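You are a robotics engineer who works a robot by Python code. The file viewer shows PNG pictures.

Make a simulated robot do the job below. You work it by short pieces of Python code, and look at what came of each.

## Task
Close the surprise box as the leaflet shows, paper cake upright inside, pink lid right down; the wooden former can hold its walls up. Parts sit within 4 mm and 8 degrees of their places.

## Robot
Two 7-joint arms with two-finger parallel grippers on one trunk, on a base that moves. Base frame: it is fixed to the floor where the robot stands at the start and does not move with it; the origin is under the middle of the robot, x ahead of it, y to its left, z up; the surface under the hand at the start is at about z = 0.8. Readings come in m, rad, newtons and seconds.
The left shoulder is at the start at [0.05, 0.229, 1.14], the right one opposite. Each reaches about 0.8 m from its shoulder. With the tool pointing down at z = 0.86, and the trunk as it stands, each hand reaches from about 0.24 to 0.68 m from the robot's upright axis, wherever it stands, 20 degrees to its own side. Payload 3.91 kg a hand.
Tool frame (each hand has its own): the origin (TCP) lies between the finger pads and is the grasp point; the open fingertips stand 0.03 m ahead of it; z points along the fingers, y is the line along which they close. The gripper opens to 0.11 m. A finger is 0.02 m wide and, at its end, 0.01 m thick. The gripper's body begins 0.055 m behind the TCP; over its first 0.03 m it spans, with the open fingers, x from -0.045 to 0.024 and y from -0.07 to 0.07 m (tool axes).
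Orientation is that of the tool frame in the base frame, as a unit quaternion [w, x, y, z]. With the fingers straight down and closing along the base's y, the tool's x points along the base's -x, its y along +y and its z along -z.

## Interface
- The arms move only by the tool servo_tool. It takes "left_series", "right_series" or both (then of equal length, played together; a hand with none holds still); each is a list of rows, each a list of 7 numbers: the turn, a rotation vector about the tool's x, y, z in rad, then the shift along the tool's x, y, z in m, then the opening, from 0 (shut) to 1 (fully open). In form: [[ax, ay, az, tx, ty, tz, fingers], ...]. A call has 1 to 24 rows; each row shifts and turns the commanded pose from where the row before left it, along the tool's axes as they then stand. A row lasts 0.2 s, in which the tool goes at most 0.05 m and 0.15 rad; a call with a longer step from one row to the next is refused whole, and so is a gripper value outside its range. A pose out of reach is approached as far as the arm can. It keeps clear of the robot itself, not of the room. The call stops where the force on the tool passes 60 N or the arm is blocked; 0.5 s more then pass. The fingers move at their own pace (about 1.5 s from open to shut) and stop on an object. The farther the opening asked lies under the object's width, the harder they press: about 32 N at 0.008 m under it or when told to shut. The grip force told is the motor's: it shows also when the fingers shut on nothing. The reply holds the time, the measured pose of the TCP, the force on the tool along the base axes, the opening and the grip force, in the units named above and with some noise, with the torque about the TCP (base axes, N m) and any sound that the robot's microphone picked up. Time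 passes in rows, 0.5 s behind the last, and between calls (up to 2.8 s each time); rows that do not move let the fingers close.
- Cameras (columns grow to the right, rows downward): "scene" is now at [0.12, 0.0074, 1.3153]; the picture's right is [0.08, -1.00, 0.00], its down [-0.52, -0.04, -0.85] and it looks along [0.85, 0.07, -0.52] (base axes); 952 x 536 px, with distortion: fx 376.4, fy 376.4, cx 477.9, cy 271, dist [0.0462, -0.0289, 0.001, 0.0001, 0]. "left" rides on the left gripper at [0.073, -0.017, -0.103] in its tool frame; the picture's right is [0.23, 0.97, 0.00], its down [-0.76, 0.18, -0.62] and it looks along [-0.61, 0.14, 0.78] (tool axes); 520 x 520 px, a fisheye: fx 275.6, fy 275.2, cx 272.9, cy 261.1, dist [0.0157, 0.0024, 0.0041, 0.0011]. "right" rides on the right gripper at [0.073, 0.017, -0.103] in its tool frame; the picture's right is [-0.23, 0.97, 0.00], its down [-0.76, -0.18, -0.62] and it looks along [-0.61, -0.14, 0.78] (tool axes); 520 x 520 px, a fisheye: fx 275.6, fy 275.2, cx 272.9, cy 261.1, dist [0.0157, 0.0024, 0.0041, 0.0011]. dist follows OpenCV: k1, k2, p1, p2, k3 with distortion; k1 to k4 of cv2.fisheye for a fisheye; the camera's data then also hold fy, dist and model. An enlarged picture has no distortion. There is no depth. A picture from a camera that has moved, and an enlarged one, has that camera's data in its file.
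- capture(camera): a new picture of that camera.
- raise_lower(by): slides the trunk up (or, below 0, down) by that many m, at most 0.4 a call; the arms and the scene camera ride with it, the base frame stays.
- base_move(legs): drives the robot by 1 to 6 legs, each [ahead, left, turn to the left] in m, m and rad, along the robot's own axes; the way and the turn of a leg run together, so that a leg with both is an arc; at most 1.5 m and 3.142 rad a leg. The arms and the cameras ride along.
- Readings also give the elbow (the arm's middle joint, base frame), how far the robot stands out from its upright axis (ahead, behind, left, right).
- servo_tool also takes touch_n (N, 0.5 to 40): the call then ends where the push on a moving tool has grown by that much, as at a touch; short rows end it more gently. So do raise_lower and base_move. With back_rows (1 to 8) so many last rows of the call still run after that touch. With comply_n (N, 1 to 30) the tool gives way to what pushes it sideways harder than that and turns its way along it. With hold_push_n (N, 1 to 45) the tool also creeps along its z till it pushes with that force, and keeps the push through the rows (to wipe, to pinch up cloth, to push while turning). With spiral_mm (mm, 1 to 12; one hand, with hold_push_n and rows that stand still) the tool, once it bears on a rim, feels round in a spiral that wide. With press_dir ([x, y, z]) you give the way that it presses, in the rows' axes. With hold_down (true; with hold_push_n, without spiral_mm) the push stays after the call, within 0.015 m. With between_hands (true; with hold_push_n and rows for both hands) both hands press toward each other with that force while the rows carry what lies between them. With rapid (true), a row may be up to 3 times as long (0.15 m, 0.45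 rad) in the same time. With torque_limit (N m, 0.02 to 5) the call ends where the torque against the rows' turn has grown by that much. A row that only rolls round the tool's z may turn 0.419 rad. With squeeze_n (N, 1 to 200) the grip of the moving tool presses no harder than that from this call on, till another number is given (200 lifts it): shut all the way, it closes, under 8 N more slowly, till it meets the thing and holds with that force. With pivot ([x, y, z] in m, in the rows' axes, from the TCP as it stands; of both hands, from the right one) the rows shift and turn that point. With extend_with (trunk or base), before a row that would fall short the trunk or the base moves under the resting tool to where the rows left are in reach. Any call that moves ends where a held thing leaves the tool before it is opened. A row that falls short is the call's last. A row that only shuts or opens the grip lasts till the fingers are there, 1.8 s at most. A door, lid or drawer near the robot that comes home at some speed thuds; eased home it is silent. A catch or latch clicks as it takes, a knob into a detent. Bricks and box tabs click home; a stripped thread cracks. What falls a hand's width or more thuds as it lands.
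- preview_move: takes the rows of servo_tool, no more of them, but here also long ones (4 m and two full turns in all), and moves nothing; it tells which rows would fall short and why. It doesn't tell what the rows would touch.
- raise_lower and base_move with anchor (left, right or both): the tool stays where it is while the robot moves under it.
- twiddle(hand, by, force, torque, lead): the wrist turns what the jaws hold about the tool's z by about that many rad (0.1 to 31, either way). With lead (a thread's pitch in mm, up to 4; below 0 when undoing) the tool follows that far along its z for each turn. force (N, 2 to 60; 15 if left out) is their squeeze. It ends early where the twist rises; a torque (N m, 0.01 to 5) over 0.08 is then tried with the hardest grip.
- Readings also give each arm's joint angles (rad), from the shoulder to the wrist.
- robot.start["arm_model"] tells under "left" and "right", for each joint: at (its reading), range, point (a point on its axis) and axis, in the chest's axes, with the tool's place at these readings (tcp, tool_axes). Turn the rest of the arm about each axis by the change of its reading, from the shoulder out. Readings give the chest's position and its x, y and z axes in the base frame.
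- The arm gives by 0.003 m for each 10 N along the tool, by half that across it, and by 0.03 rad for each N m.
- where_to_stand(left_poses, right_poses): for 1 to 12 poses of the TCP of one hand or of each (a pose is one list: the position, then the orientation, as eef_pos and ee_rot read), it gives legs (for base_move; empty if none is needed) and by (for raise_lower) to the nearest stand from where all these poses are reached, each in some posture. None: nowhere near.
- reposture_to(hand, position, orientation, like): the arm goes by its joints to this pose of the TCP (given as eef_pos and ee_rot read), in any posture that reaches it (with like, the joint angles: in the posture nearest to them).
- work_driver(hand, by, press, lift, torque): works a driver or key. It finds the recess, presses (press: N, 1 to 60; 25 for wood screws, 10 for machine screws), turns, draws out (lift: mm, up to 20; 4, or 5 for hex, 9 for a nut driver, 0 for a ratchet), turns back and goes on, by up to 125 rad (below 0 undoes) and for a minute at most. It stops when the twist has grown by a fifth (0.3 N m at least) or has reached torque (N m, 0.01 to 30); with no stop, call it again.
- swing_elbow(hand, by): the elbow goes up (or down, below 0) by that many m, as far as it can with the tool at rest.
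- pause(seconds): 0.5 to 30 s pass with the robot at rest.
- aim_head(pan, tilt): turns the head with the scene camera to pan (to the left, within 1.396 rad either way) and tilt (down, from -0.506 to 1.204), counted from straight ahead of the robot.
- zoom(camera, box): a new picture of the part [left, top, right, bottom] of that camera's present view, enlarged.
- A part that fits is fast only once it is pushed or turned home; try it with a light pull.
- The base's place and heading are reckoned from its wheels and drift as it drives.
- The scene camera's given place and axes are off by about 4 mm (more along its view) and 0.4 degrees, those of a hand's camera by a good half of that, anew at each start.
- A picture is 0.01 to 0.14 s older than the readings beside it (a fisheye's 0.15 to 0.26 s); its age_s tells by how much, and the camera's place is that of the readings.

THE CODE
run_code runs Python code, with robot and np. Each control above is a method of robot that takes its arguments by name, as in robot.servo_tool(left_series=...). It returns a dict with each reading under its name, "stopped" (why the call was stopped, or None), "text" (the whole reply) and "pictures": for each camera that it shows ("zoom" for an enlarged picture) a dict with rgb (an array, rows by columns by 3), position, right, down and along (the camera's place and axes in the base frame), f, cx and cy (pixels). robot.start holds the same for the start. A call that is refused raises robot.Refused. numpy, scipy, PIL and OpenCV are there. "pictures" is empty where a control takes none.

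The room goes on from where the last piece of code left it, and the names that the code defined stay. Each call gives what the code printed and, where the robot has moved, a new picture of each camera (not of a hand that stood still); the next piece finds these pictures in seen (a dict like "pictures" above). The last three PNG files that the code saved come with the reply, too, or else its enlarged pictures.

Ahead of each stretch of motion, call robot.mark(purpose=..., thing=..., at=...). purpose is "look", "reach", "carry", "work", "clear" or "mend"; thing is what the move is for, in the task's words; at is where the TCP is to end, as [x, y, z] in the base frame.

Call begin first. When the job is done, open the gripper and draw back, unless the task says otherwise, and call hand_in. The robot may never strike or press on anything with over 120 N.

Request:
begin()

```text
The code runs in /workdir/runs/start0.
time: 0.0
left_eef_pos: [0.5289, 0.2253, 1.1119]
left_ee_rot: [0.0, 0.0, 1.0, 0.0]
left_contact_force: [-0.1, 0.1, -0.4]
left_ft_torque: [0.02, 0.0, 0.03]
left_width: 0.11
left_finger_force: 0.1
left_joint angles: [1.731, 0.623, -1.293, 1.325, -1.531, 1.962, -2.414]
left_elbow: [0.3067, 0.3922, 1.1881]
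right_eef_pos: [0.406, -0.5266, 1.0462]
right_ee_rot: [-0.001, 0.0, 1.0, -0.001]
right_contact_force: [0.9, 0.8, 0.7]
right_ft_torque: [-0.06, 0.02, -0.01]
right_width: 0.1099
right_finger_force: 0.0
right_joint angles: [1.937, -0.051, 1.689, 1.496, 1.197, 1.504, 1.731]
right_elbow: [0.3444, -0.2333, 1.2506]
trunk travel left (down, up): [-0.36, 0.143]
robot x, y, heading: [-0.0028, 0.0016, -0.006]
stands out: [0.577, 0.295, 0.464, 0.596]
chest position: [-0.0013, -0.0002, 1.1397]
chest axes: [[1.0, 0.0, 0.0], [0.0, 1.0, 0.0], [0.0, 0.0, 1.0]]
head pan, tilt: [0.08, 0.546]
at 0 s; pictures: scene, right, left
```

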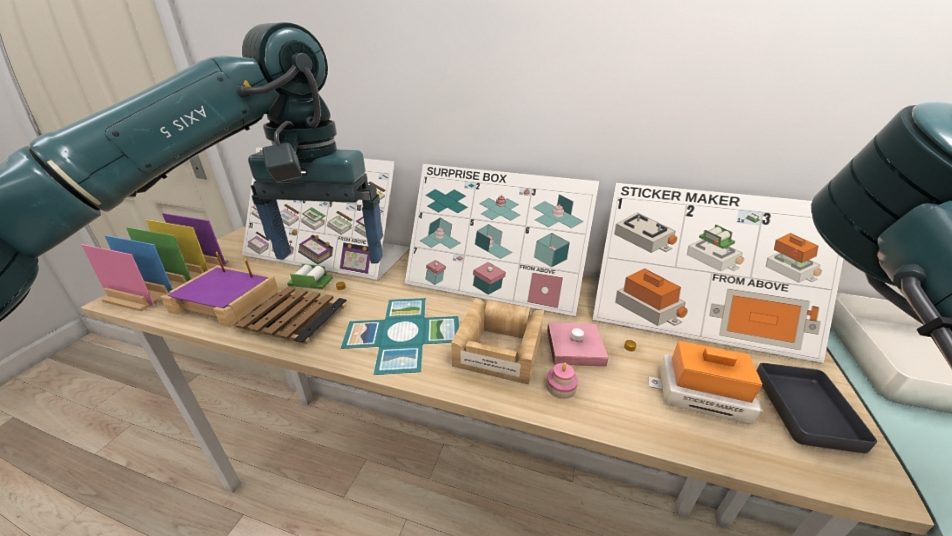

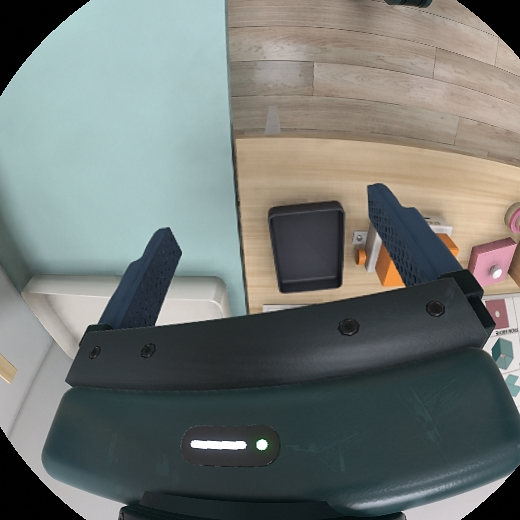

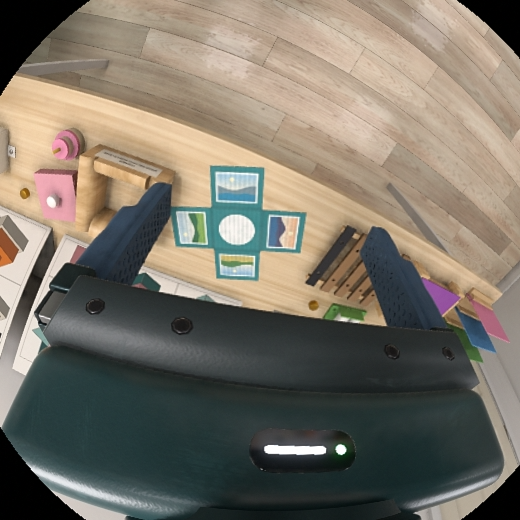

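```python
from PIL import Image
def save(p,name): Image.fromarray(p['rgb']).save(name)
print(robot.start.keys())
z1=robot.zoom(camera='scene',box=[400,155,610,320])['pictures']['zoom']; save(z1,'z1.png')
z2=robot.zoom(camera='scene',box=[440,285,620,405])['pictures']['zoom']; save(z2,'z2.png')
z3=robot.zoom(camera='scene',box=[330,285,470,385])['pictures']['zoom']; save(z3,'z3.png')
print({k:v for k,v in z1.items() if k!='rgb'}, z1['rgb'].shape)
for c,p in robot.start['pictures'].items(): print(c,{k:v for k,v in p.items() if k!='rgb'})
```

```text
dict_keys(['stopped', 'text', 'time', 'left_eef_pos', 'left_ee_rot', 'left_contact_force', 'left_ft_torque', 'left_width', 'left_finger_force', 'left_joint angles', 'left_elbow', 'right_eef_pos', 'right_ee_rot', 'right_contact_force', 'right_ft_torque', 'right_width', 'right_finger_force', 'right_joint angles', 'right_elbow', 'trunk travel left (down, up)', 'robot x, y, heading', 'stands out', 'chest position', 'chest axes', 'head pan, tilt', 'pictures', 'arm_model'])
{'position': array([0.12  , 0.0074, 1.3153]), 'right': array([ 0.0807, -0.9967,  0.    ]), 'down': array([-0.518 , -0.0419, -0.8544]), 'along': array([ 0.8516,  0.0689, -0.5197]), 'f': 1227.5, 'cx': 388.4, 'cy': 377.0, 'age_s': 0.076} (537, 952, 3)
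scene {'position': array([0.12  , 0.0074, 1.3153]), 'right': array([ 0.0807, -0.9967,  0.    ]), 'down': array([-0.518 , -0.0419, -0.8544]), 'along': array([ 0.8516,  0.0689, -0.5197]), 'f': 376.4, 'cx': 477.9, 'cy': 271.0, 'fy': 376.4, 'dist': array([ 0.0462, -0.0289,  0.001 ,  0.0001,  0.    ]), 'model': 'radial', 'age_s': 0.076}
right {'position': array([ 0.3328, -0.5098,  1.15  ]), 'right': array([ 0.2283,  0.9736, -0.0018]), 'down': array([ 0.7624, -0.1776,  0.6224]), 'along': array([ 0.6056, -0.1435, -0.7828]), 'f': 275.6, 'cx': 272.9, 'cy': 261.1, 'fy': 275.2, 'dist': array([0.0157, 0.0024, 0.0041, 0.0011]), 'model': 'fisheye', 'age_s': 0.177}
left {'position': array([0.4565, 0.2088, 1.2149]), 'right': array([-0.227 ,  0.9738,  0.    ]), 'down': array([0.7622, 0.1777, 0.6225]), 'along': array([ 0.6063,  0.1414, -0.7825]), 'f': 275.6, 'cx': 272.9, 'cy': 261.1, 'fy': 275.2, 'dist': array([0.0157, 0.0024, 0.0041, 0.0011]), 'model': 'fisheye', 'age_s': 0.186}
at 0 s; pictures: z1.png, z2.png, z3.png
```

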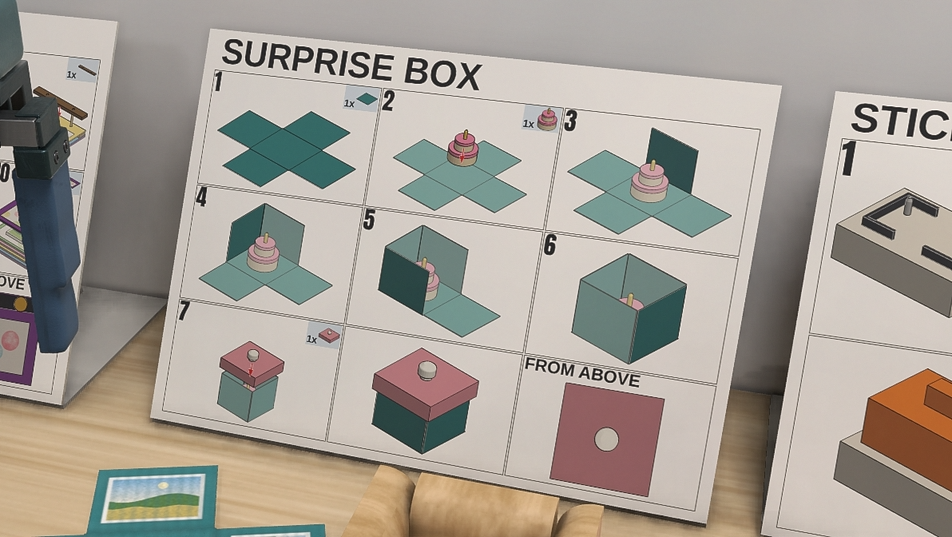

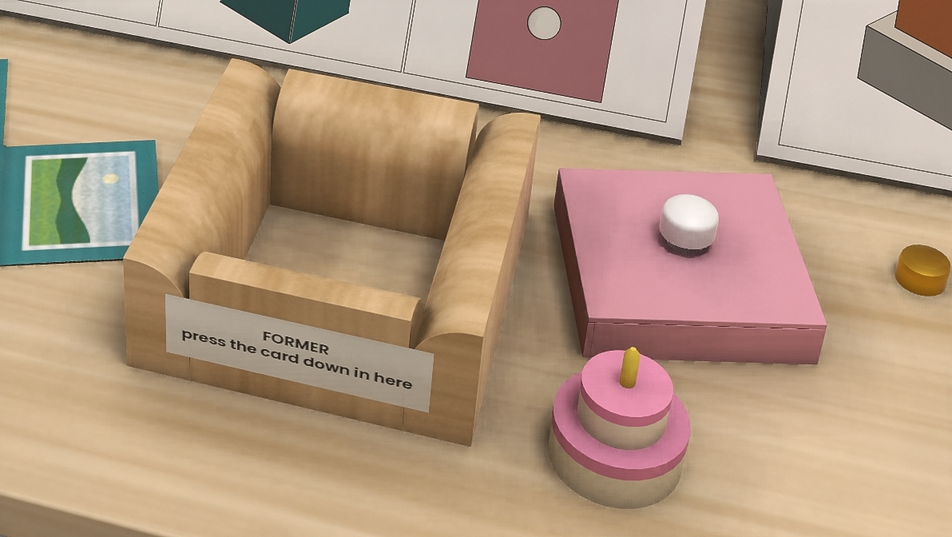

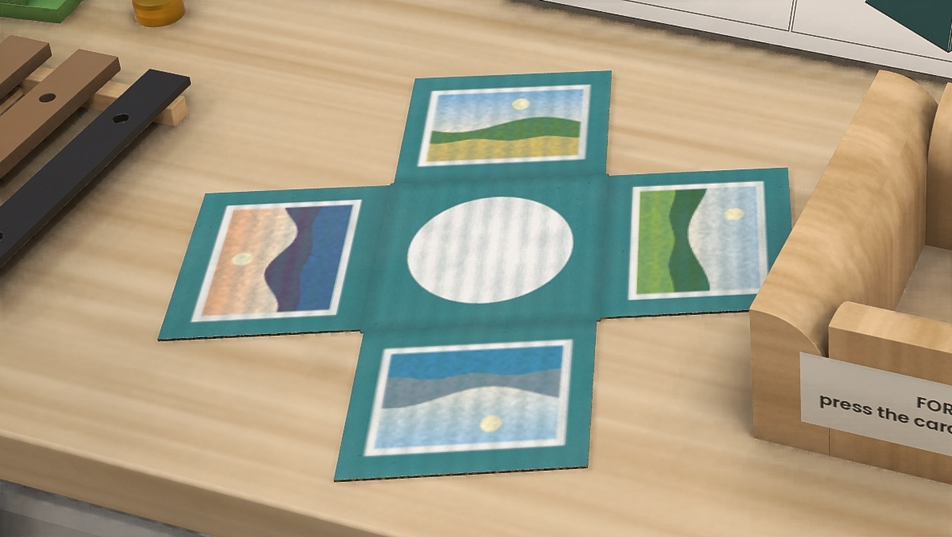

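```python
import cv2
def Z(cam,box,name):
    p=robot.zoom(camera=cam,box=box)['pictures']['zoom']; save(p,name); return p
za=Z('scene',[415,175,600,235],'a.png')
zl=Z('left',[160,150,320,295],'b.png')
zl2=Z('left',[20,110,190,250],'c.png')
for p in (za,zl,zl2): print({k:v for k,v in p.items() if k!='rgb'}, p['rgb'].shape)
```

```text
{'position': array([0.12  , 0.0074, 1.3153]), 'right': array([ 0.0807, -0.9967,  0.    ]), 'down': array([-0.518 , -0.0419, -0.8544]), 'along': array([ 0.8516,  0.0689, -0.5197]), 'f': 1944.1, 'cx': 324.2, 'cy': 608.2, 'age_s': 0.076} (537, 952, 3)
{'position': array([0.4565, 0.2088, 1.2149]), 'right': array([-0.227 ,  0.9738,  0.    ]), 'down': array([0.7622, 0.1777, 0.6225]), 'along': array([ 0.6063,  0.1414, -0.7825]), 'f': 811.8, 'cx': 372.0, 'cy': 390.2, 'age_s': 0.186} (520, 520, 3)
{'position': array([0.4565, 0.2088, 1.2149]), 'right': array([-0.227 ,  0.9738,  0.    ]), 'down': array([0.7622, 0.1777, 0.6225]), 'along': array([ 0.6063,  0.1414, -0.7825]), 'f': 449.3, 'cx': 659.1, 'cy': 466.4, 'age_s': 0.186} (520, 520, 3)
at 0 s; pictures: a.png, b.png, c.png
```

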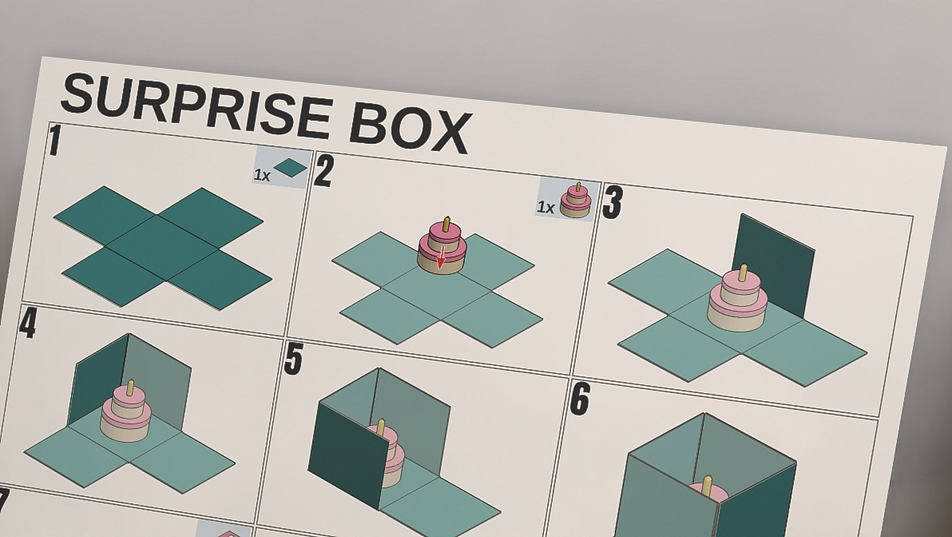

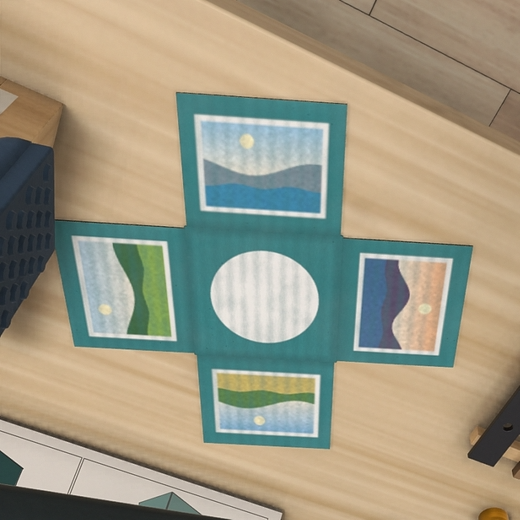

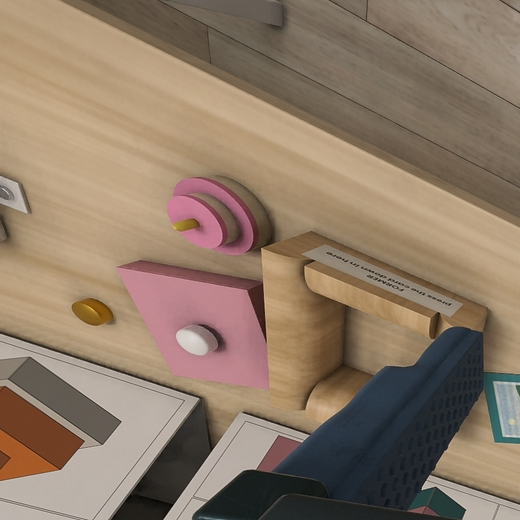

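```python
from scipy.spatial.transform import Rotation as Rot
np.set_printoptions(precision=4,suppress=True,linewidth=150)
def ray(p,uv):
    u,v=uv
    m=p.get('model')
    if m is None or 'dist' not in p:
        x=(u-p['cx'])/p['f']; y=(v-p['cy'])/p.get('fy',p['f'])
    else:
        K=np.array([[p['f'],0,p['cx']],[0,p['fy'],p['cy']],[0,0,1]])
        pt=np.array([[[u,v]]],float)
        if m=='fisheye': x,y=cv2.fisheye.undistortPoints(pt,K,np.array(p['dist']))[0,0]
        else: x,y=cv2.undistortPoints(pt,K,np.array(p['dist']))[0,0]
    d=x*p['right']+y*p['down']+p['along']
    return np.array(p['position']),d/np.linalg.norm(d)
def proj(p,P):
    P=np.atleast_2d(np.array(P,float)); d=P-p['position']
    c=np.stack([d@p['right'],d@p['down'],d@p['along']],1)
    m=p.get('model')
    if m is None or 'dist' not in p:
        return np.stack([c[:,0]/c[:,2]*p['f']+p['cx'],c[:,1]/c[:,2]*p.get('fy',p['f'])+p['cy']],1)
    K=np.array([[p['f'],0,p['cx']],[0,p['fy'],p['cy']],[0,0,1]])
    if m=='fisheye': return cv2.fisheye.projectPoints(c[None],np.zeros(3),np.zeros(3),K,np.array(p['dist']))[0][0]
    return cv2.projectPoints(c,np.zeros(3),np.zeros(3),K,np.array(p['dist']))[0][:,0]
def onz(p,uv,z):
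    o,d=ray(p,uv); return o+d*(z-o[2])/d[2]
def tri(*obs):
    A=np.zeros((3,3));b=np.zeros(3);R=[]
    for p,uv in obs:
        o,d=ray(p,uv);M=np.eye(3)-np.outer(d,d);A+=M;b+=M@o;R.append((o,M))
    X=np.linalg.solve(A,b)
    return X,np.array([np.linalg.norm(M@(X-o)) for o,M in R])
cs=[(335,481),(587,467),(598,319),(788,168),(608,175),(611,70),(415,78),(394,184),(205,194),(158,340),(362,331)]
cl=[(347,103),(177,92),(186,227),(75,346),(196,353),(204,442),(330,449),(335,361),(455,367),(473,245),(341,237)]
for a,b in zip(cs,cl): print(a,*tri((z3,a),(zl,b)), onz(z3,a,.8),onz(zl,b,.8))
print('candle',tri((z2,(633,348)),(zl2,(174,227))))
print('lid knob',tri((z2,(689,210)),(zl2,(192,341))))
print('lid c',tri((z2,(826,324)),(zl2,(117,267))), tri((z2,(818,363)),(zl2,(139,260))),tri((z2,(771,174)),(zl2,(172,372))))
print('former',tri((z2,(471,445)),(zl2,(311,231))),tri((z2,(481,336)),(zl2,(262,249))),tri((z2,(540,115)),(zl2,(270,405))),tri((z2,(124,259)),(zl2,(484,331))),tri((z2,(127,365)),(zl2,(488,308))))
```

```text
(335, 481) [0.5975 0.2328 0.7951] [0.0046 0.0046] [0.5899 0.2341 0.8   ] [0.5987 0.2289 0.8   ]
(587, 467) [0.6099 0.148  0.7977] [0.0053 0.0053] [0.603  0.1508 0.8   ] [0.6128 0.1441 0.8   ]
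(598, 319) [0.6838 0.1593 0.798 ] [0.0058 0.0058] [0.6756 0.1621 0.8   ] [0.6874 0.1551 0.8   ]
(788, 168) [0.778  0.0999 0.8011] [0.0066 0.0066] [0.7707 0.1031 0.8   ] [0.7857 0.0947 0.8   ]
(608, 175) [0.7693 0.173  0.7985] [0.0061 0.0061] [0.7602 0.1755 0.8   ] [0.774 0.169 0.8  ]
(611, 70) [0.8399 0.1858 0.8014] [0.0066 0.0066] [0.8329 0.1889 0.8   ] [0.8486 0.1815 0.8   ]
(415, 78) [0.8327 0.2718 0.7961] [0.0063 0.0063] [0.8201 0.2727 0.8   ] [0.8353 0.2673 0.8   ]
(394, 184) [0.7597 0.26   0.7945] [0.0055 0.0055] [0.7475 0.2605 0.8   ] [0.7602 0.2555 0.8   ]
(205, 194) [0.7523 0.3381 0.7886] [0.0048 0.0048] [0.7351 0.3343 0.8   ] [0.7475 0.3311 0.8   ]
(158, 340) [0.6633 0.3219 0.7913] [0.0045 0.0045] [0.6516 0.3202 0.8   ] [0.6615 0.3159 0.8   ]
(362, 331) [0.6727 0.2461 0.7945] [0.0056 0.0056] [0.6623 0.2473 0.8   ] [0.6737 0.2414 0.8   ]
candle (array([ 0.5929, -0.1033,  0.8612]), array([0.0062, 0.0062]))
lid knob (array([ 0.6935, -0.1398,  0.8453]), array([0.0063, 0.0063]))
lid c (array([ 0.6495, -0.1915,  0.8263]), array([0.0066, 0.0066])) (array([ 0.6493, -0.1922,  0.8051]), array([0.0072, 0.0072])) (array([ 0.7418, -0.1854,  0.8291]), array([0.0066, 0.0066]))
former (array([ 0.5942, -0.0479,  0.8025]), array([0.0062, 0.0062])) (array([ 0.5943, -0.0474,  0.8614]), array([0.0063, 0.0063])) (array([ 0.7315, -0.0779,  0.8639]), array([0.0068, 0.0068])) (array([0.6333, 0.0978, 0.8467]), array([0.0004, 0.0004])) (array([0.6276, 0.0926, 0.7997]), array([0.006, 0.006]))
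at 0 s; pictures: none, as the robot has not moved
```

```python
ze=Z('scene',[365,345,435,385],'a.png')
zf=Z('scene',[245,170,400,275],'b.png')
zg=Z('right',[70,210,200,340],'c.png')
for p in (ze,zf,zg): print({k:v for k,v in p.items() if k!='rgb'}, p['rgb'].shape)
S=robot.start['pictures']['scene']
for uv in [(82,306),(300,368),(500,424),(700,476),(930,530)]: print(onz(S,uv,.8))
print(robot.start['arm_model'])
```

```text
{'position': array([0.12  , 0.0074, 1.3153]), 'right': array([ 0.0807, -0.9967,  0.    ]), 'down': array([-0.518 , -0.0419, -0.8544]), 'along': array([ 0.8516,  0.0689, -0.5197]), 'f': 5070.1, 'cx': 1519.5, 'cy': -990.7, 'age_s': 0.076} (537, 952, 3)
{'position': array([0.12  , 0.0074, 1.3153]), 'right': array([ 0.0807, -0.9967,  0.    ]), 'down': array([-0.518 , -0.0419, -0.8544]), 'along': array([ 0.8516,  0.0689, -0.5197]), 'f': 1930.7, 'cx': 1264.5, 'cy': 516.2, 'age_s': 0.076} (537, 952, 3)
{'position': array([ 0.3328, -0.5098,  1.15  ]), 'right': array([ 0.2283,  0.9736, -0.0018]), 'down': array([ 0.7624, -0.1776,  0.6224]), 'along': array([ 0.6056, -0.1435, -0.7828]), 'f': 796.2, 'cx': 735.5, 'cy': 207.5, 'age_s': 0.177} (520, 520, 3)
[0.7425 0.9542 0.8   ]
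[0.5967 0.3738 0.8   ]
[0.506  0.0038 0.8   ]
[ 0.4483 -0.2728  0.8   ]
[ 0.3906 -0.5378  0.8   ]
{'left': {'at': [1.73102, 0.62378, -1.29329, 1.32453, -1.52978, 1.9614, -2.41396], 'range': [[-1.15192, 2.96706], [-0.40143, 2.56563], [-2.56563, 2.56563], [0.03491, 2.51327], [-2.86234, 2.86234], [-2.00713, 2.00713], [-3.00197, 3.00197]], 'point': [[0.05, 0.1646, 0.0], [0.05, 0.229, 0.0], [0.1245, 0.2833, 0.012], [0.3086, 0.3945, 0.0474], [0.388, 0.3506, 0.0847], [0.5289, 0.2252, 0.1624], [0.5289, 0.2252, 0.1074]], 'axis': [[0.0, -1.0, 0.0], [-0.1596, 0.0, 0.9872], [-0.8013, -0.5841, -0.1295], [0.3115, -0.2224, -0.9239], [-0.6908, 0.6146, -0.3808], [0.6647, 0.7471, -0.0001], [0.0001, 0.0001, 1.0]], 'slides': [False, False, False, False, False, False, False], 'tcp': [0.5289, 0.2252, -0.0276], 'tool_axes': [[-1.0, -0.0004, 0.0001], [-0.0004, 1.0, -0.0001], [-0.0001, -0.0001, -1.0]]}, 'right': {'at': [1.93697, -0.05079, 1.68878, 1.49645, 1.19712, 1.505, 1.73084], 'range': [[-1.15192, 2.96706], [-0.40143, 2.56563], [-2.56563, 2.56563], [0.03491, 2.51327], [-2.86234, 2.86234], [-2.00713, 2.00713], [-3.00197, 3.00197]], 'point': [[0.05, -0.1646, 0.0], [0.05, -0.229, 0.0], [0.1367, -0.2243, 0.0332], [0.3409, -0.2331, 0.109], [0.3745, -0.3252, 0.11], [0.4068, -0.5262, 0.0968], [0.4068, -0.5262, 0.0418]], 'axis': [[0.0, -1.0, 0.0], [0.358, 0.0, -0.9337], [0.9325, 0.0508, 0.3575], [0.3499, 0.1175, -0.9294], [0.1584, -0.9852, -0.065], [0.9873, 0.1588, -0.001], [-0.0009, -0.0009, -1.0]], 'slides': [False, False, False, False, False, False, False], 'tcp': [0.4067, -0.5263, -0.0932], 'tool_axes': [[-1.0, 0.0006, 0.0009], [0.0006, 1.0, -0.0009], [-0.0009, -0.0009, -1.0]]}}
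at 0 s; pictures: a.png, b.png, c.png
```

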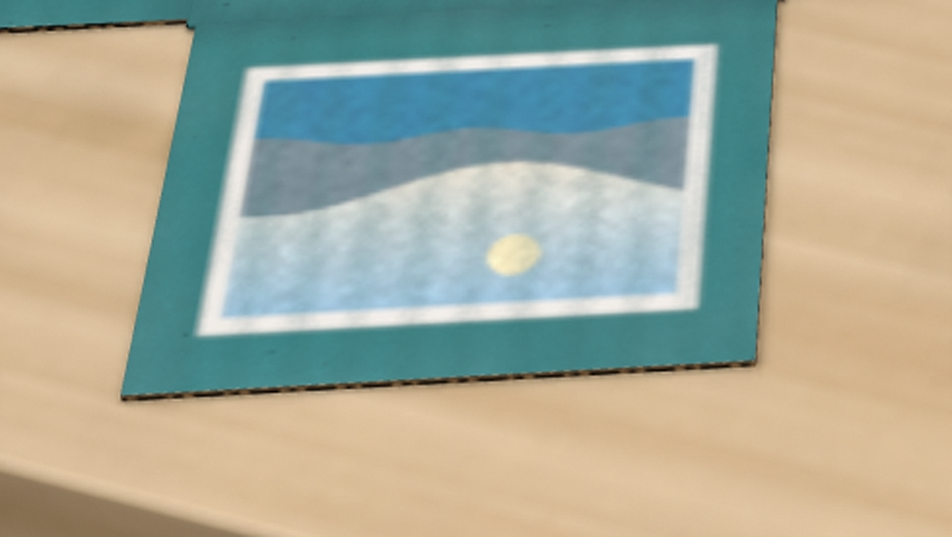

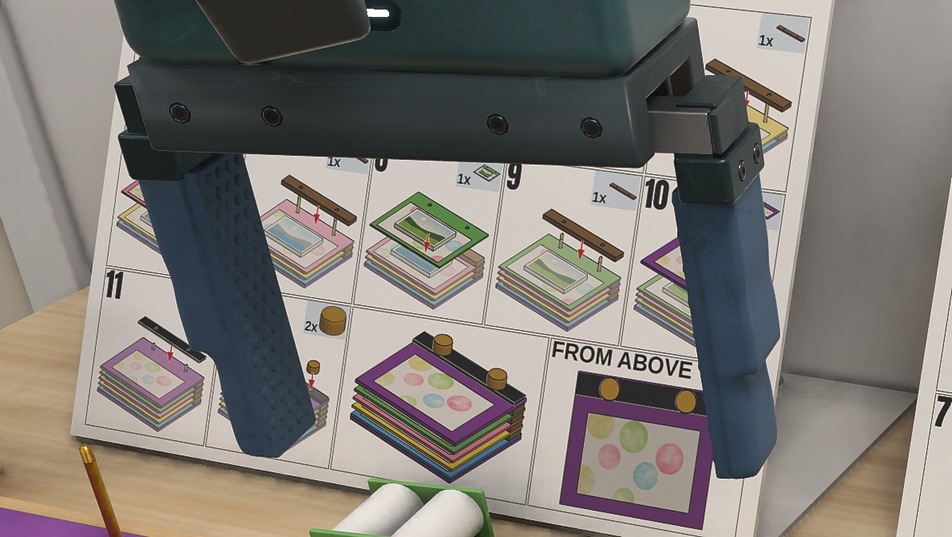

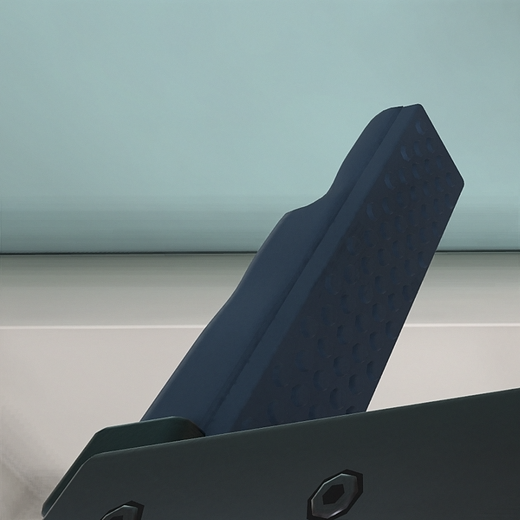

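```python
R0=np.diag([-1.,1,-1])
def Rd(deg): return Rot.from_euler('z',deg,degrees=True).as_matrix()@R0
def q_of(R):
    x,y,z,w=Rot.from_matrix(R).as_quat(); return [w,x,y,z]
def R_of(q): return Rot.from_quat([q[1],q[2],q[3],q[0]]).as_matrix()
def P(p,deg): return [float(v) for v in list(p)+q_of(Rd(deg))]
print(robot.where_to_stand(left_poses=[P((.64,.196,.83),9.3),P((.602,.029,.895),-13.4),P((.602,.029,.95),-13.4)],
   right_poses=[P((.593,-.103,.85),0),P((.68,.01,.85),-13.4),P((.68,.01,.97),-13.4),P((.694,-.14,.86),4),P((.68,.01,.85),31.6)]))
for uv in [(690,515),(730,530),(235,490)]: print(onz(S,uv,0))
```

```text
{'stopped': None, 'text': 'legs: [[0.225, 0.0, 0.0]]\nby: 0.0', 'legs': [[0.225, 0.0, 0.0]], 'by': 0.0, 'pictures': {}}
[ 0.8223 -0.6222  0.    ]
[ 0.787  -0.7297  0.    ]
[0.78   0.8907 0.    ]
at 0 s; pictures: scene
```

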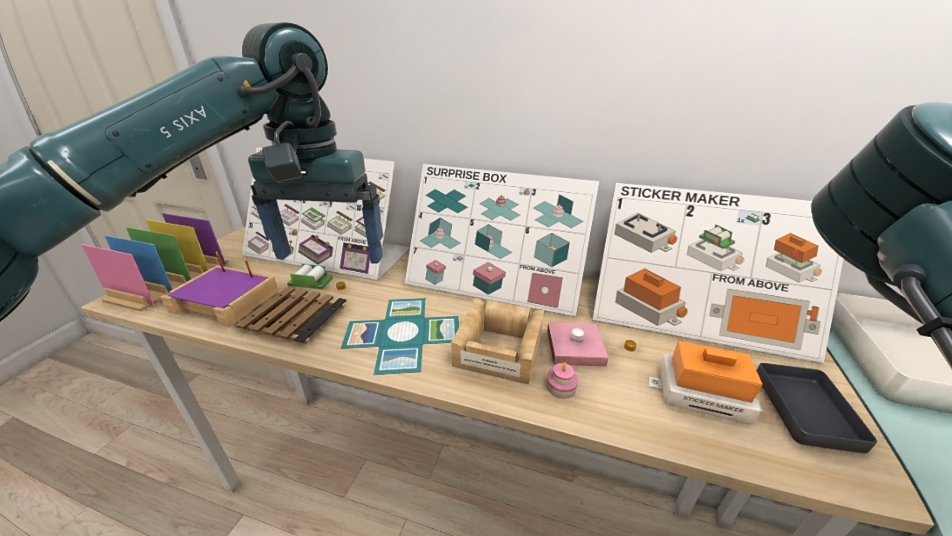

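```python
robot.mark(purpose='reach',thing='surprise box card',at=[0.709,0.225,1.112])
r=robot.base_move(legs=[[0.18,0,0]]); print(r['text']); last=r
```

```text
time: 1.8
left_eef_pos: [0.7074, 0.2263, 1.1124]
left_ee_rot: [0.0, -0.002, 1.0, 0.0]
left_contact_force: [0.9, 0.2, 0.0]
left_ft_torque: [-0.01, 0.02, -0.02]
left_width: 0.11
left_finger_force: 0.0
left_joint angles: [1.731, 0.623, -1.293, 1.325, -1.531, 1.962, -2.414]
left_elbow: [0.487, 0.3932, 1.1837]
right_eef_pos: [0.5872, -0.5263, 1.0459]
right_ee_rot: [-0.001, -0.001, 1.0, -0.001]
right_contact_force: [-0.2, -0.8, 0.3]
right_ft_torque: [0.0, 0.01, -0.01]
right_width: 0.1099
right_finger_force: 0.0
right_joint angles: [1.937, -0.051, 1.689, 1.496, 1.197, 1.504, 1.731]
right_elbow: [0.5233, -0.2332, 1.2496]
trunk travel left (down, up): [-0.36, 0.143]
robot x, y, heading: [0.1812, -0.0028, -0.003]
stands out: [0.577, 0.295, 0.464, 0.596]
chest position: [0.1791, -0.0005, 1.1391]
chest axes: [[1.0, 0.0024, -0.0004], [-0.0024, 1.0, 0.0], [0.0004, 0.0, 1.0]]
head pan, tilt: [0.08, 0.546]
at 2 s; pictures: scene, right, left
```

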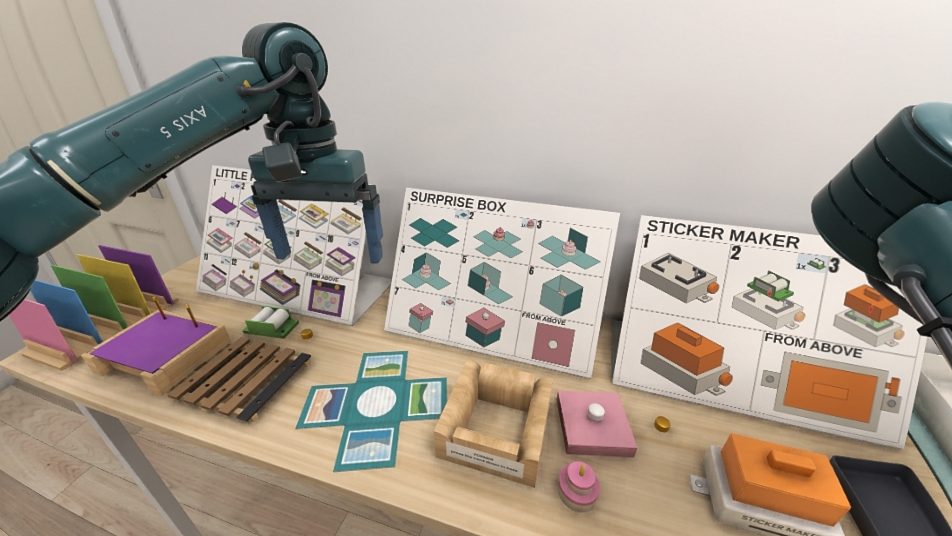

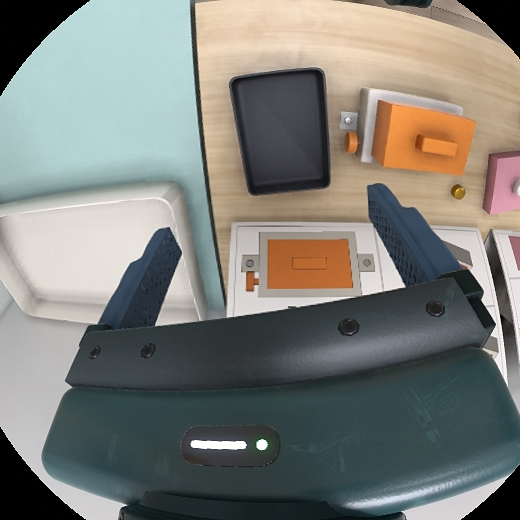

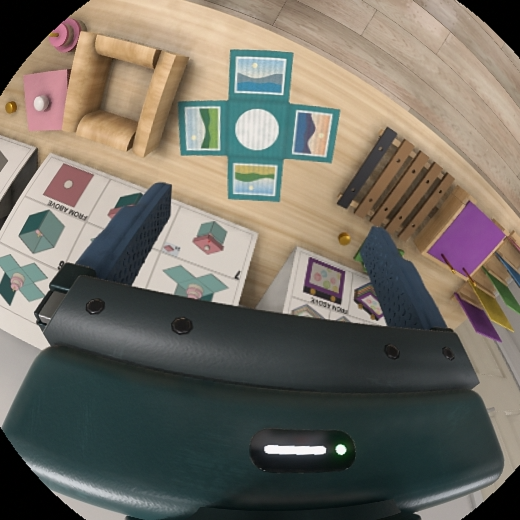

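```python
S1=seen['scene']; L1=seen['left']; Rr1=seen['right']
s_card=Z('scene',[285,340,460,480],'a.png')
s_form=Z('scene',[425,355,645,520],'b.png')
l_card=Z('left',[170,35,350,215],'c.png')
print(S1['position'],L1['position'])
```

```text
[0.2995 0.0079 1.3152] [0.6341 0.2093 1.2146]
at 2 s; pictures: a.png, b.png, c.png
```

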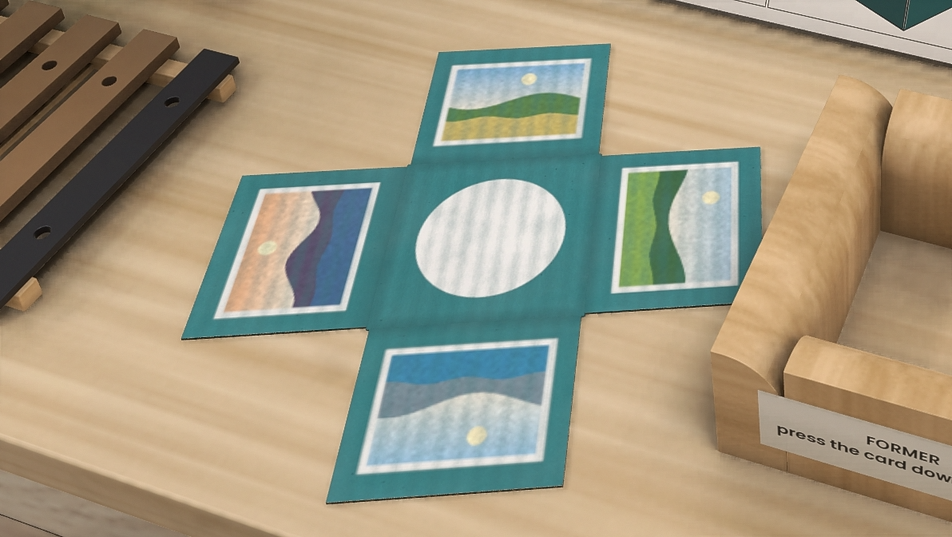

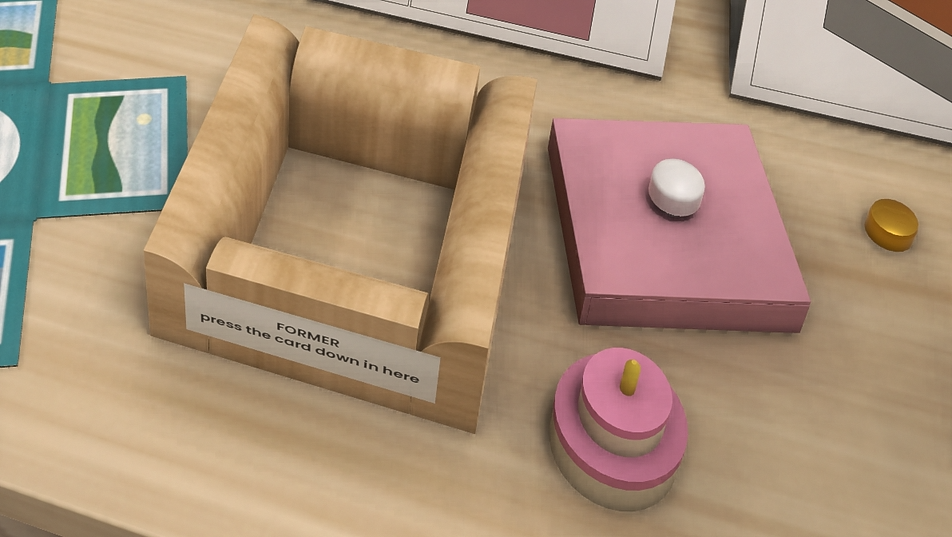

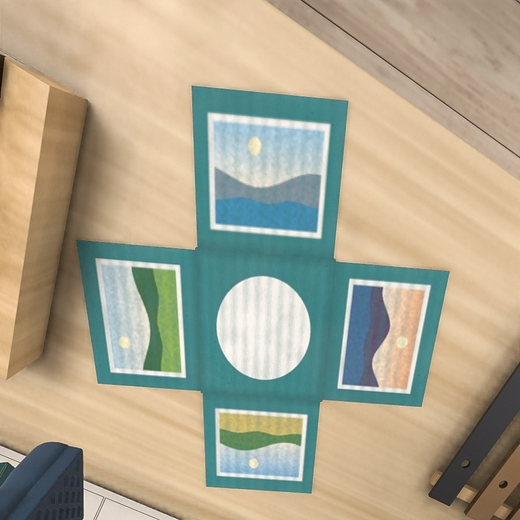

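```python
l_form=Z('left',[55,20,195,160],'a.png')
s_form2=Z('scene',[425,355,565,490],'b.png')
lf1=robot.zoom(camera='left',box=[135,165,195,225])['pictures']['zoom']
lf2=robot.zoom(camera='left',box=[345,210,405,270])['pictures']['zoom']
rf1=robot.zoom(camera='right',box=[140,210,200,270])['pictures']['zoom']
rf2=robot.zoom(camera='right',box=[345,170,405,230])['pictures']['zoom']
Image.fromarray(np.vstack([np.hstack([lf1['rgb'],lf2['rgb']]),np.hstack([rf1['rgb'],rf2['rgb']])])).save('c.png')
for h,ps in (('left',(lf1,lf2)),('right',(rf1,rf2))):
    p=np.array(last[h+'_eef_pos']);R=R_of(last[h+'_ee_rot'])
    for pp,s in zip(ps,(-1,1)):
        print(h,proj(pp,[p+R@[x,s*.055,.03] for x in (.01,-.01)]).round(1).tolist(), pp['f'], R.T@(pp['position']-p))
```

```text
left [[357.3, 197.5], [358.3, 435.7]] 1875.2 [ 0.0734 -0.0167 -0.1022]
left [[201.4, 148.6], [95.5, 349.0]] 1939.9 [ 0.0734 -0.0167 -0.1022]
right [[313.8, 143.4], [420.5, 343.1]] 1939.9 [ 0.0732  0.0176 -0.1032]
right [[190.5, 143.5], [191.6, 387.4]] 1926.6 [ 0.0732  0.0176 -0.1032]
at 2 s; pictures: a.png, b.png, c.png
```

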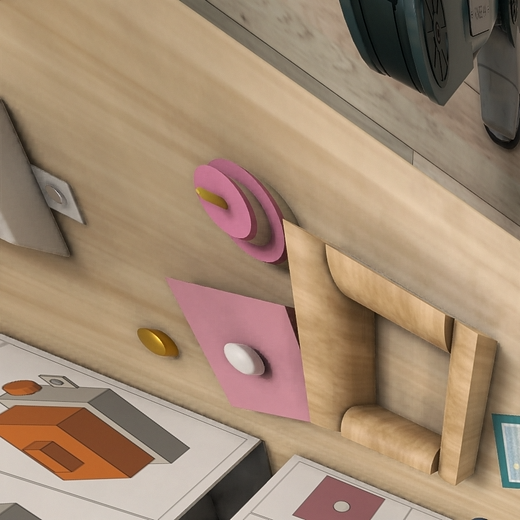

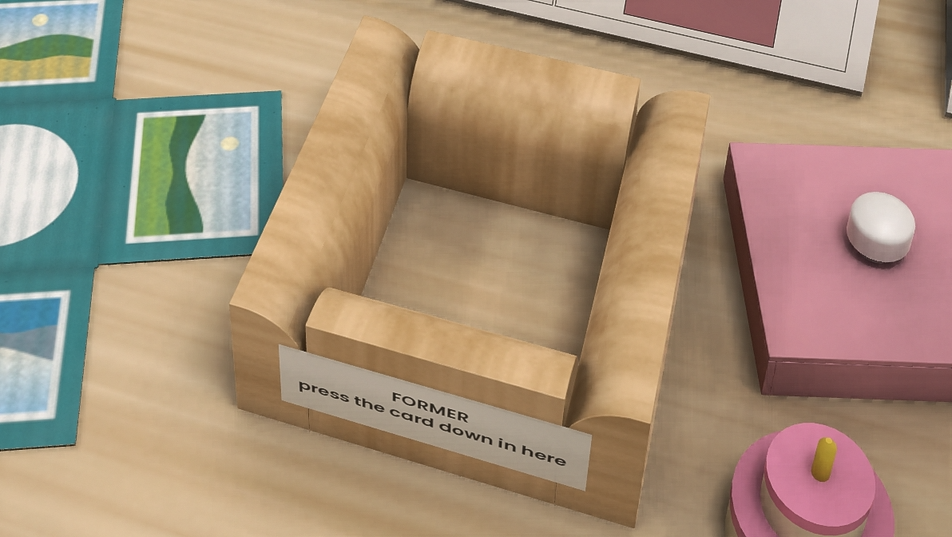

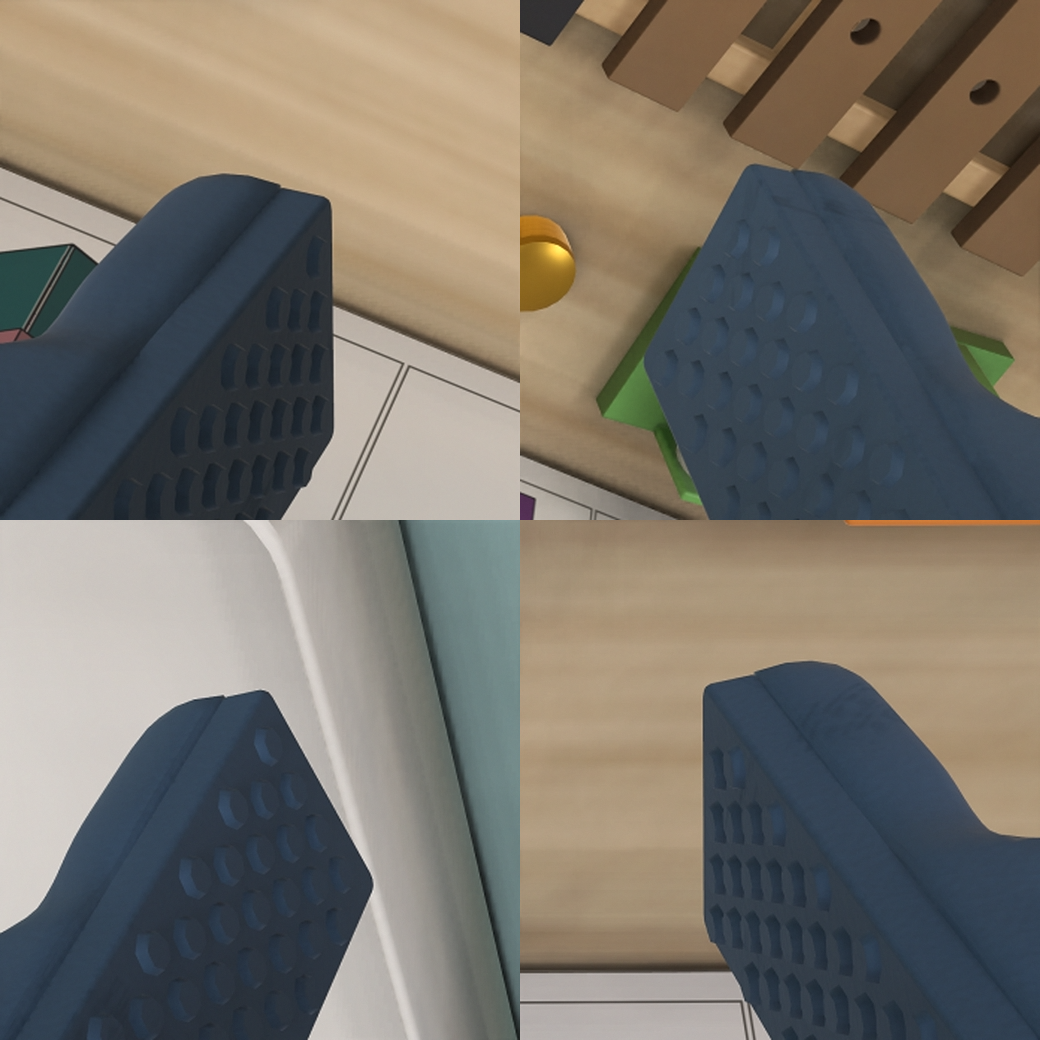

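```python
from scipy.optimize import least_squares
OBS=[]  # (cam, view id, picture, model fn, uv, sigma px)
PAR={'zt':([.8],[.02]),'card':([.72,.21,.16],[1,1,1]),'cardsz':([.043,.118],[1,1]),'form':([.68,.01,-.23],[1,1,1]),'formsz':([.072,.045,.06],[1,1,1]),
 'cam_scene':([0]*6,[.003,.003,.005]+[.006]*3),'cam_left':([0]*6,[.002,.002,.003]+[.004]*3),'cam_right':([0]*6,[.002,.002,.003]+[.004]*3),
 'odo':([0]*3,[.003,.003,.004]),'fing':([.01,.0565,.03],[.0005,.002,.001])}
def rz(a): return np.array([[np.cos(a),-np.sin(a),0],[np.sin(a),np.cos(a),0],[0,0,1]])
def card_pt(i,j,key='card'):
    def f(V):
        w,L=V['cardsz']; g=lambda k:np.sign(k)*(L if abs(k)==2 else w)
        return np.array([*V[key][:2],V['zt'][0]+.001])+rz(V[key][2])@[g(i),g(j),0]
    return f
def form_pt(i,j,k,key='form'):
    def f(V):
        a,b,h=V['formsz']; g=lambda k:np.sign(k)*(a if abs(k)==2 else b)
        return np.array([*V[key][:2],V['zt'][0]])+rz(V[key][2])@[g(i),g(j),k*h]
    return f
def add(cam,view,p,items,s=1.2):
    if view and 'v_'+view not in PAR: PAR['v_'+view]=([0]*6,[.0006]*3+[.001]*3)
    p={k:v for k,v in p.items() if k!='rgb'}
    for f,uv in items: OBS.append((cam,view,p,f,np.array(uv,float),s))
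def fix(p,cam,view=None,V_=None):
    V_=V if V_ is None else V_
    A=np.stack([p['right'],p['down'],p['along']],1); c=V_['cam_'+cam]
    pos=p['position']+A@c[:3]; A=A@Rot.from_rotvec(c[3:]).as_matrix()
    if view and 'v_'+view in V_:
        v=V_['v_'+view]; pos=pos+v[:3]; A=Rot.from_rotvec(v[3:]).as_matrix()@A
        if view[1:]=='0': o=V_['odo']; pos=rz(o[2])@pos+[o[0],o[1],0]; A=rz(o[2])@A
    q=dict(p); q.update(position=pos,right=A[:,0],down=A[:,1],along=A[:,2]); return q
EXTRA=[]
def solve(show=True):
    global V,SD
    keys=list(PAR); x0=np.concatenate([PAR[k][0] for k in keys]).astype(float); sg=np.concatenate([PAR[k][1] for k in keys]).astype(float)
    idx=np.cumsum([0]+[len(PAR[k][0]) for k in keys])
    un=lambda x:{k:x[idx[i]:idx[i+1]] for i,k in enumerate(keys)}
    groups={}
    for o in OBS: groups.setdefault(id(o[2]),[]).append(o)
    def res(x):
        W=un(x); out=[]
        for g in groups.values():
            cam,view,p=g[0][:3]; q=fix(p,cam,view,W)
            out.append(((proj(q,[o[3](W) for o in g])-[o[4] for o in g])/np.array([[o[5]] for o in g])).ravel())
        return np.concatenate(out+[np.atleast_1d(e(W)) for e in EXTRA]+[(x-x0)/sg])
    xi=np.concatenate([globals().get('V',{}).get(k,PAR[k][0]) for k in keys]).astype(float)
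    s=least_squares(res,xi,x_scale=np.minimum(sg,.01)); s=least_squares(res,s.x,x_scale=np.minimum(sg,.01),loss='soft_l1',f_scale=2.5)
    V=un(s.x); SD=un(np.sqrt(np.diag(np.linalg.inv(s.jac.T@s.jac))))
    if show:
        for k in keys:
            if not k.startswith('v_'): print(k,V[k],'+-',SD[k])
        n=0
        for g in groups.values():
            e=s.fun[n:n+2*len(g)].reshape(-1,2); n+=2*len(g); print(g[0][0],g[0][1],np.linalg.norm(e,axis=1).round(1))
ij=[(-2,1),(-2,-1),(-1,-1),(1,-2),(1,-1),(2,-1),(2,1),(1,1),(1,2),(-1,2),(-1,1)]
keep=lambda L:[(card_pt(*a),b) for a,b in zip(ij,L) if abs(a[0])+abs(a[1])==3]
add('scene','s0',z3,keep(cs)); add('left','l0',zl,keep(cl),.8)
out=[(-2,1),(-2,-1),(-1,-2),(1,-2),(2,-1),(2,1),(1,2),(-1,2)]
C=lambda L,key='card':[(card_pt(*a,key),b) for a,b in zip(out,L) if b]
add('scene','s1',s_card,C([(327,503),(563,486),None,(760,147),(610,43),(439,52),(242,176),(181,339)]))
add('left','l1',l_card,C([(348,101),(192,86),(77,240),(98,383),(206,487),(312,492),(422,407),(449,271)]),.8)
F=lambda D,key='form':[(form_pt(*k,key),v) for k,v in D.items()]
add('scene','s1',s_form2,F({(-2,2,0):(237,408),(-2,2,1):(229,304),(-2,-2,0):(635,527),(-2,-2,1):(650,424),(2,-2,1):(710,94),(2,2,1):(362,17),(1,1,0):(407,178),(-2,1,0):(310,430),(-2,-1,0):(555,503),(-2,1,1):(305,326),(-2,-1,1):(566,399),(2,1,1):(428,32),(2,-1,1):(639,78)}),1.5)
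add('scene','s0',z2,F({(-2,2,0):(127,365),(-2,2,1):(124,259),(-2,-2,0):(471,445),(-2,-2,1):(481,336),(2,-2,1):(540,115),(2,2,1):(232,58),(1,1,0):(271,204),(-2,1,0):(190,380),(-2,-1,0):(402,429),(-2,1,1):(189,273),(-2,-1,1):(410,320),(2,1,1):(289,69),(2,-1,1):(478,103)}),1.5)
add('left','l1',l_form,F({(-2,-2,1):(283,218),(-2,2,1):(479,336),(-2,2,0):(496,342),(2,2,1):(457,485),(2,-2,1):(310,423)}))
add('left','l0',zl2,F({(-2,-2,0):(311,231),(-2,-2,1):(262,249),(2,-2,1):(270,405),(-2,2,0):(488,308)}))
add('left','l1',l_card,F({(-2,2,0):(88,100),(-2,2,1):(51,87),(2,2,1):(6,379)}))
MOUNT={'left':np.array([.073,-.017,-.103]),'right':np.array([.073,.017,-.103])}
AX={}
for h in ('left','right'):
    p=robot.start['pictures'][h]; T=np.array(robot.start['arm_model'][h]['tool_axes']).T
    u,_,vt=np.linalg.svd(T.T@np.stack([p['right'],p['down'],p['along']],1)); AX[h]=u@vt; print(AX[h].T)
def intool(p,h):
    q=dict(p); q.update(position=MOUNT[h],right=AX[h][:,0],down=AX[h][:,1],along=AX[h][:,2]); return q
fp=lambda sx,sy:(lambda V:V['fing']*[sx,sy,1])
add('left',None,intool(lf1,'left'),[(fp(1,-1),(331,196)),(fp(-1,-1),(333,441))],4)
add('left',None,intool(lf2,'left'),[(fp(1,1),(228,162)),(fp(-1,1),(122,362))],4)
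add('right',None,intool(rf1,'right'),[(fp(1,-1),(267,168)),(fp(-1,-1),(374,365))],4)
add('right',None,intool(rf2,'right'),[(fp(1,1),(184,166)),(fp(-1,1),(185,408))],4)
solve()
```

```text
[[ 0.2267  0.974  -0.0001]
 [-0.7622  0.1773 -0.6226]
 [-0.6064  0.1412  0.7825]]
[[-0.2277  0.9737  0.0007]
 [-0.7619 -0.1777 -0.6229]
 [-0.6064 -0.1424  0.7823]]
zt [0.8027] +- [0.0044]
card [0.7178 0.2068 0.1621] +- [0.0017 0.0009 0.0026]
cardsz [0.0425 0.1172] +- [0.0004 0.0011]
form [ 0.6827  0.0047 -0.2199] +- [0.0015 0.002  0.0028]
formsz [0.0723 0.0445 0.0587] +- [0.0007 0.0004 0.0007]
cam_scene [ 0.001  -0.0047 -0.0016  0.0032  0.0065 -0.0033] +- [0.002  0.0018 0.0035 0.0017 0.0025 0.0018]
cam_left [-0.0005 -0.001   0.002   0.0028  0.0032  0.0015] +- [0.0005 0.0006 0.0018 0.0023 0.0026 0.002 ]
cam_right [ 0.0029 -0.0015 -0.0001  0.0008  0.0022 -0.0011] +- [0.0007 0.0008 0.0018 0.0038 0.0039 0.0023]
odo [-0.0002 -0.0003  0.0008] +- [0.0018 0.0012 0.0014]
fing [0.01   0.0566 0.0299] +- [0.0002 0.0007 0.0009]
scene s0 [0.7 0.9 0.9 0.2 0.6 0.5 0.2]
left l0 [0.6 0.6 0.3 0.8 0.7 1.9 0.7]
scene s1 [0.6 0.5 0.5 0.3 0.3 0.5 0.3]
left l1 [0.4 0.5 0.8 0.4 0.8 1.6 1.1 0.7]
scene s1 [0.8 0.4 0.4 0.3 0.3 1.4 0.3 0.3 0.6 0.4 1.1 1.3 0.9]
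scene s0 [0.4 0.7 0.3 1.  0.1 0.4 0.6 0.5 0.2 0.3 0.5 0.2 0.5]
left l1 [0.9 1.7 1.4 1.3 0.9]
left l0 [0.4 0.9 1.1 0.4]
left l1 [0.5 0.5 1. ]
left None [0.6 0.4]
left None [0.4 0.3]
right None [0.2 0.4]
right None [0.2 0. ]
at 2 s; pictures: none, as the robot has not moved
```

```python
from scipy.spatial.transform import Slerp
from scipy.special import comb
CMD={h:[np.array(last[h+'_eef_pos'],float),R_of(last[h+'_ee_rot']),1.0] for h in ('left','right')}
def plan(h,pts,R1=None,g1=None,step=.04,n=None,ease=True,gspan=(0,1),rspan=(0,1)):
    p0,Ra,g0=CMD[h]; R1=Ra if R1 is None else R1; g1=g0 if g1 is None else g1
    Cp=np.array([p0]+[np.array(p,float) for p in pts]); k=len(Cp)-1
    t=np.linspace(0,1,400); B=sum(comb(k,i)*np.outer(t**i*(1-t)**(k-i),Cp[i]) for i in range(k+1))
    s=np.r_[0,np.cumsum(np.linalg.norm(np.diff(B,axis=0),axis=1))]+t*1e-9
    rv=Rot.from_matrix(Ra.T@R1).as_rotvec(); pk=1.3 if ease else 1
    if n is None: n=int(max(1,np.ceil(max(s[-1]/step,np.linalg.norm(rv)/.14/(rspan[1]-rspan[0]))*pk-1e-6)))
    u=np.arange(1,n+1)/n
    if ease: u=u-.3*np.sin(2*np.pi*u)/(2*np.pi)
    sp=lambda x,a:float(np.clip((x-a[0])/(a[1]-a[0]),0,1))
    poses=[(np.array([np.interp(x*s[-1],s,B[:,j]) for j in range(3)]),Ra@Rot.from_rotvec(rv*sp(x,rspan)).as_matrix(),g0+(g1-g0)*sp(x,gspan)) for x in u]
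    rows=[];p,R=p0,Ra
    for pn,Rn,g in poses:
        rows.append([float(v) for v in (*Rot.from_matrix(R.T@Rn).as_rotvec(),*(R.T@(pn-p)),min(1,max(0,g)))]); p,R=pn,Rn
    return rows,[p,R,g1]
def brief(r,hs):
    print('t',r['time'],'stopped:',r['stopped'],{k:v for k,v in r.items() if k not in robot.start})
    for h in hs:
        R=R_of(r[h+'_ee_rot'])
        print(h,'pos',np.array(r[h+'_eef_pos']),'cmd',CMD[h][0],'rpy',Rot.from_matrix(R@R0).as_euler('xyz',degrees=True).round(2),'F',r[h+'_contact_force'],'T',r[h+'_ft_torque'],'w',r[h+'_width'],'gf',r[h+'_finger_force'],'q',r[h+'_joint angles'])
def run(plans,**kw):
    global last
    r=robot.servo_tool(**{h+'_series':p[0] for h,p in plans.items()},**kw); last=r
    for h,p in plans.items():
        CMD[h]=list(p[1])
        if r['stopped']: CMD[h][0]=np.array(r[h+'_eef_pos'],float)
    brief(r,plans); return r
def go(h,pts,R1=None,g1=None,opts={},**k): return run({h:plan(h,pts,R1,g1,**k)},**opts)
def grip(h,g,n=1,**kw): return run({h:([[0,0,0,0,0,0,g]]*n,[CMD[h][0],CMD[h][1],g])},**kw)
D=.060
yaw=V['card'][2]; G=np.array([*V['card'][:2],0])+rz(yaw)@[-D,0,0]
pl=plan('left',[G+[0,0,1.0],G+[0,0,.868]],Rd(np.degrees(yaw)),.92,step=.045)
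print(robot.preview_move(left_series=pl[0])['text'])
robot.mark(purpose='reach',thing='surprise box card',at=[float(G[0]),float(G[1]),.833])
r=run({'left':pl}); print(r['pictures'].keys())
```

```text
every row is in reach
t 3.9 stopped: None {"left joints allow a turn about the tool's z of": [0.873, -5.061]}
left pos [0.6605 0.1972 0.8701] cmd [0.6586 0.1971 0.868 ] rpy [ 0.22 -0.13  9.17] F [0.1, 0.3, 0.5] T [0.01, 0.0, 0.01] w 0.1033 gf 0.1 q [1.391, 0.742, -1.581, 1.67, -1.719, 1.456, -2.046]
dict_keys([])
at 4 s; pictures: scene, left
```

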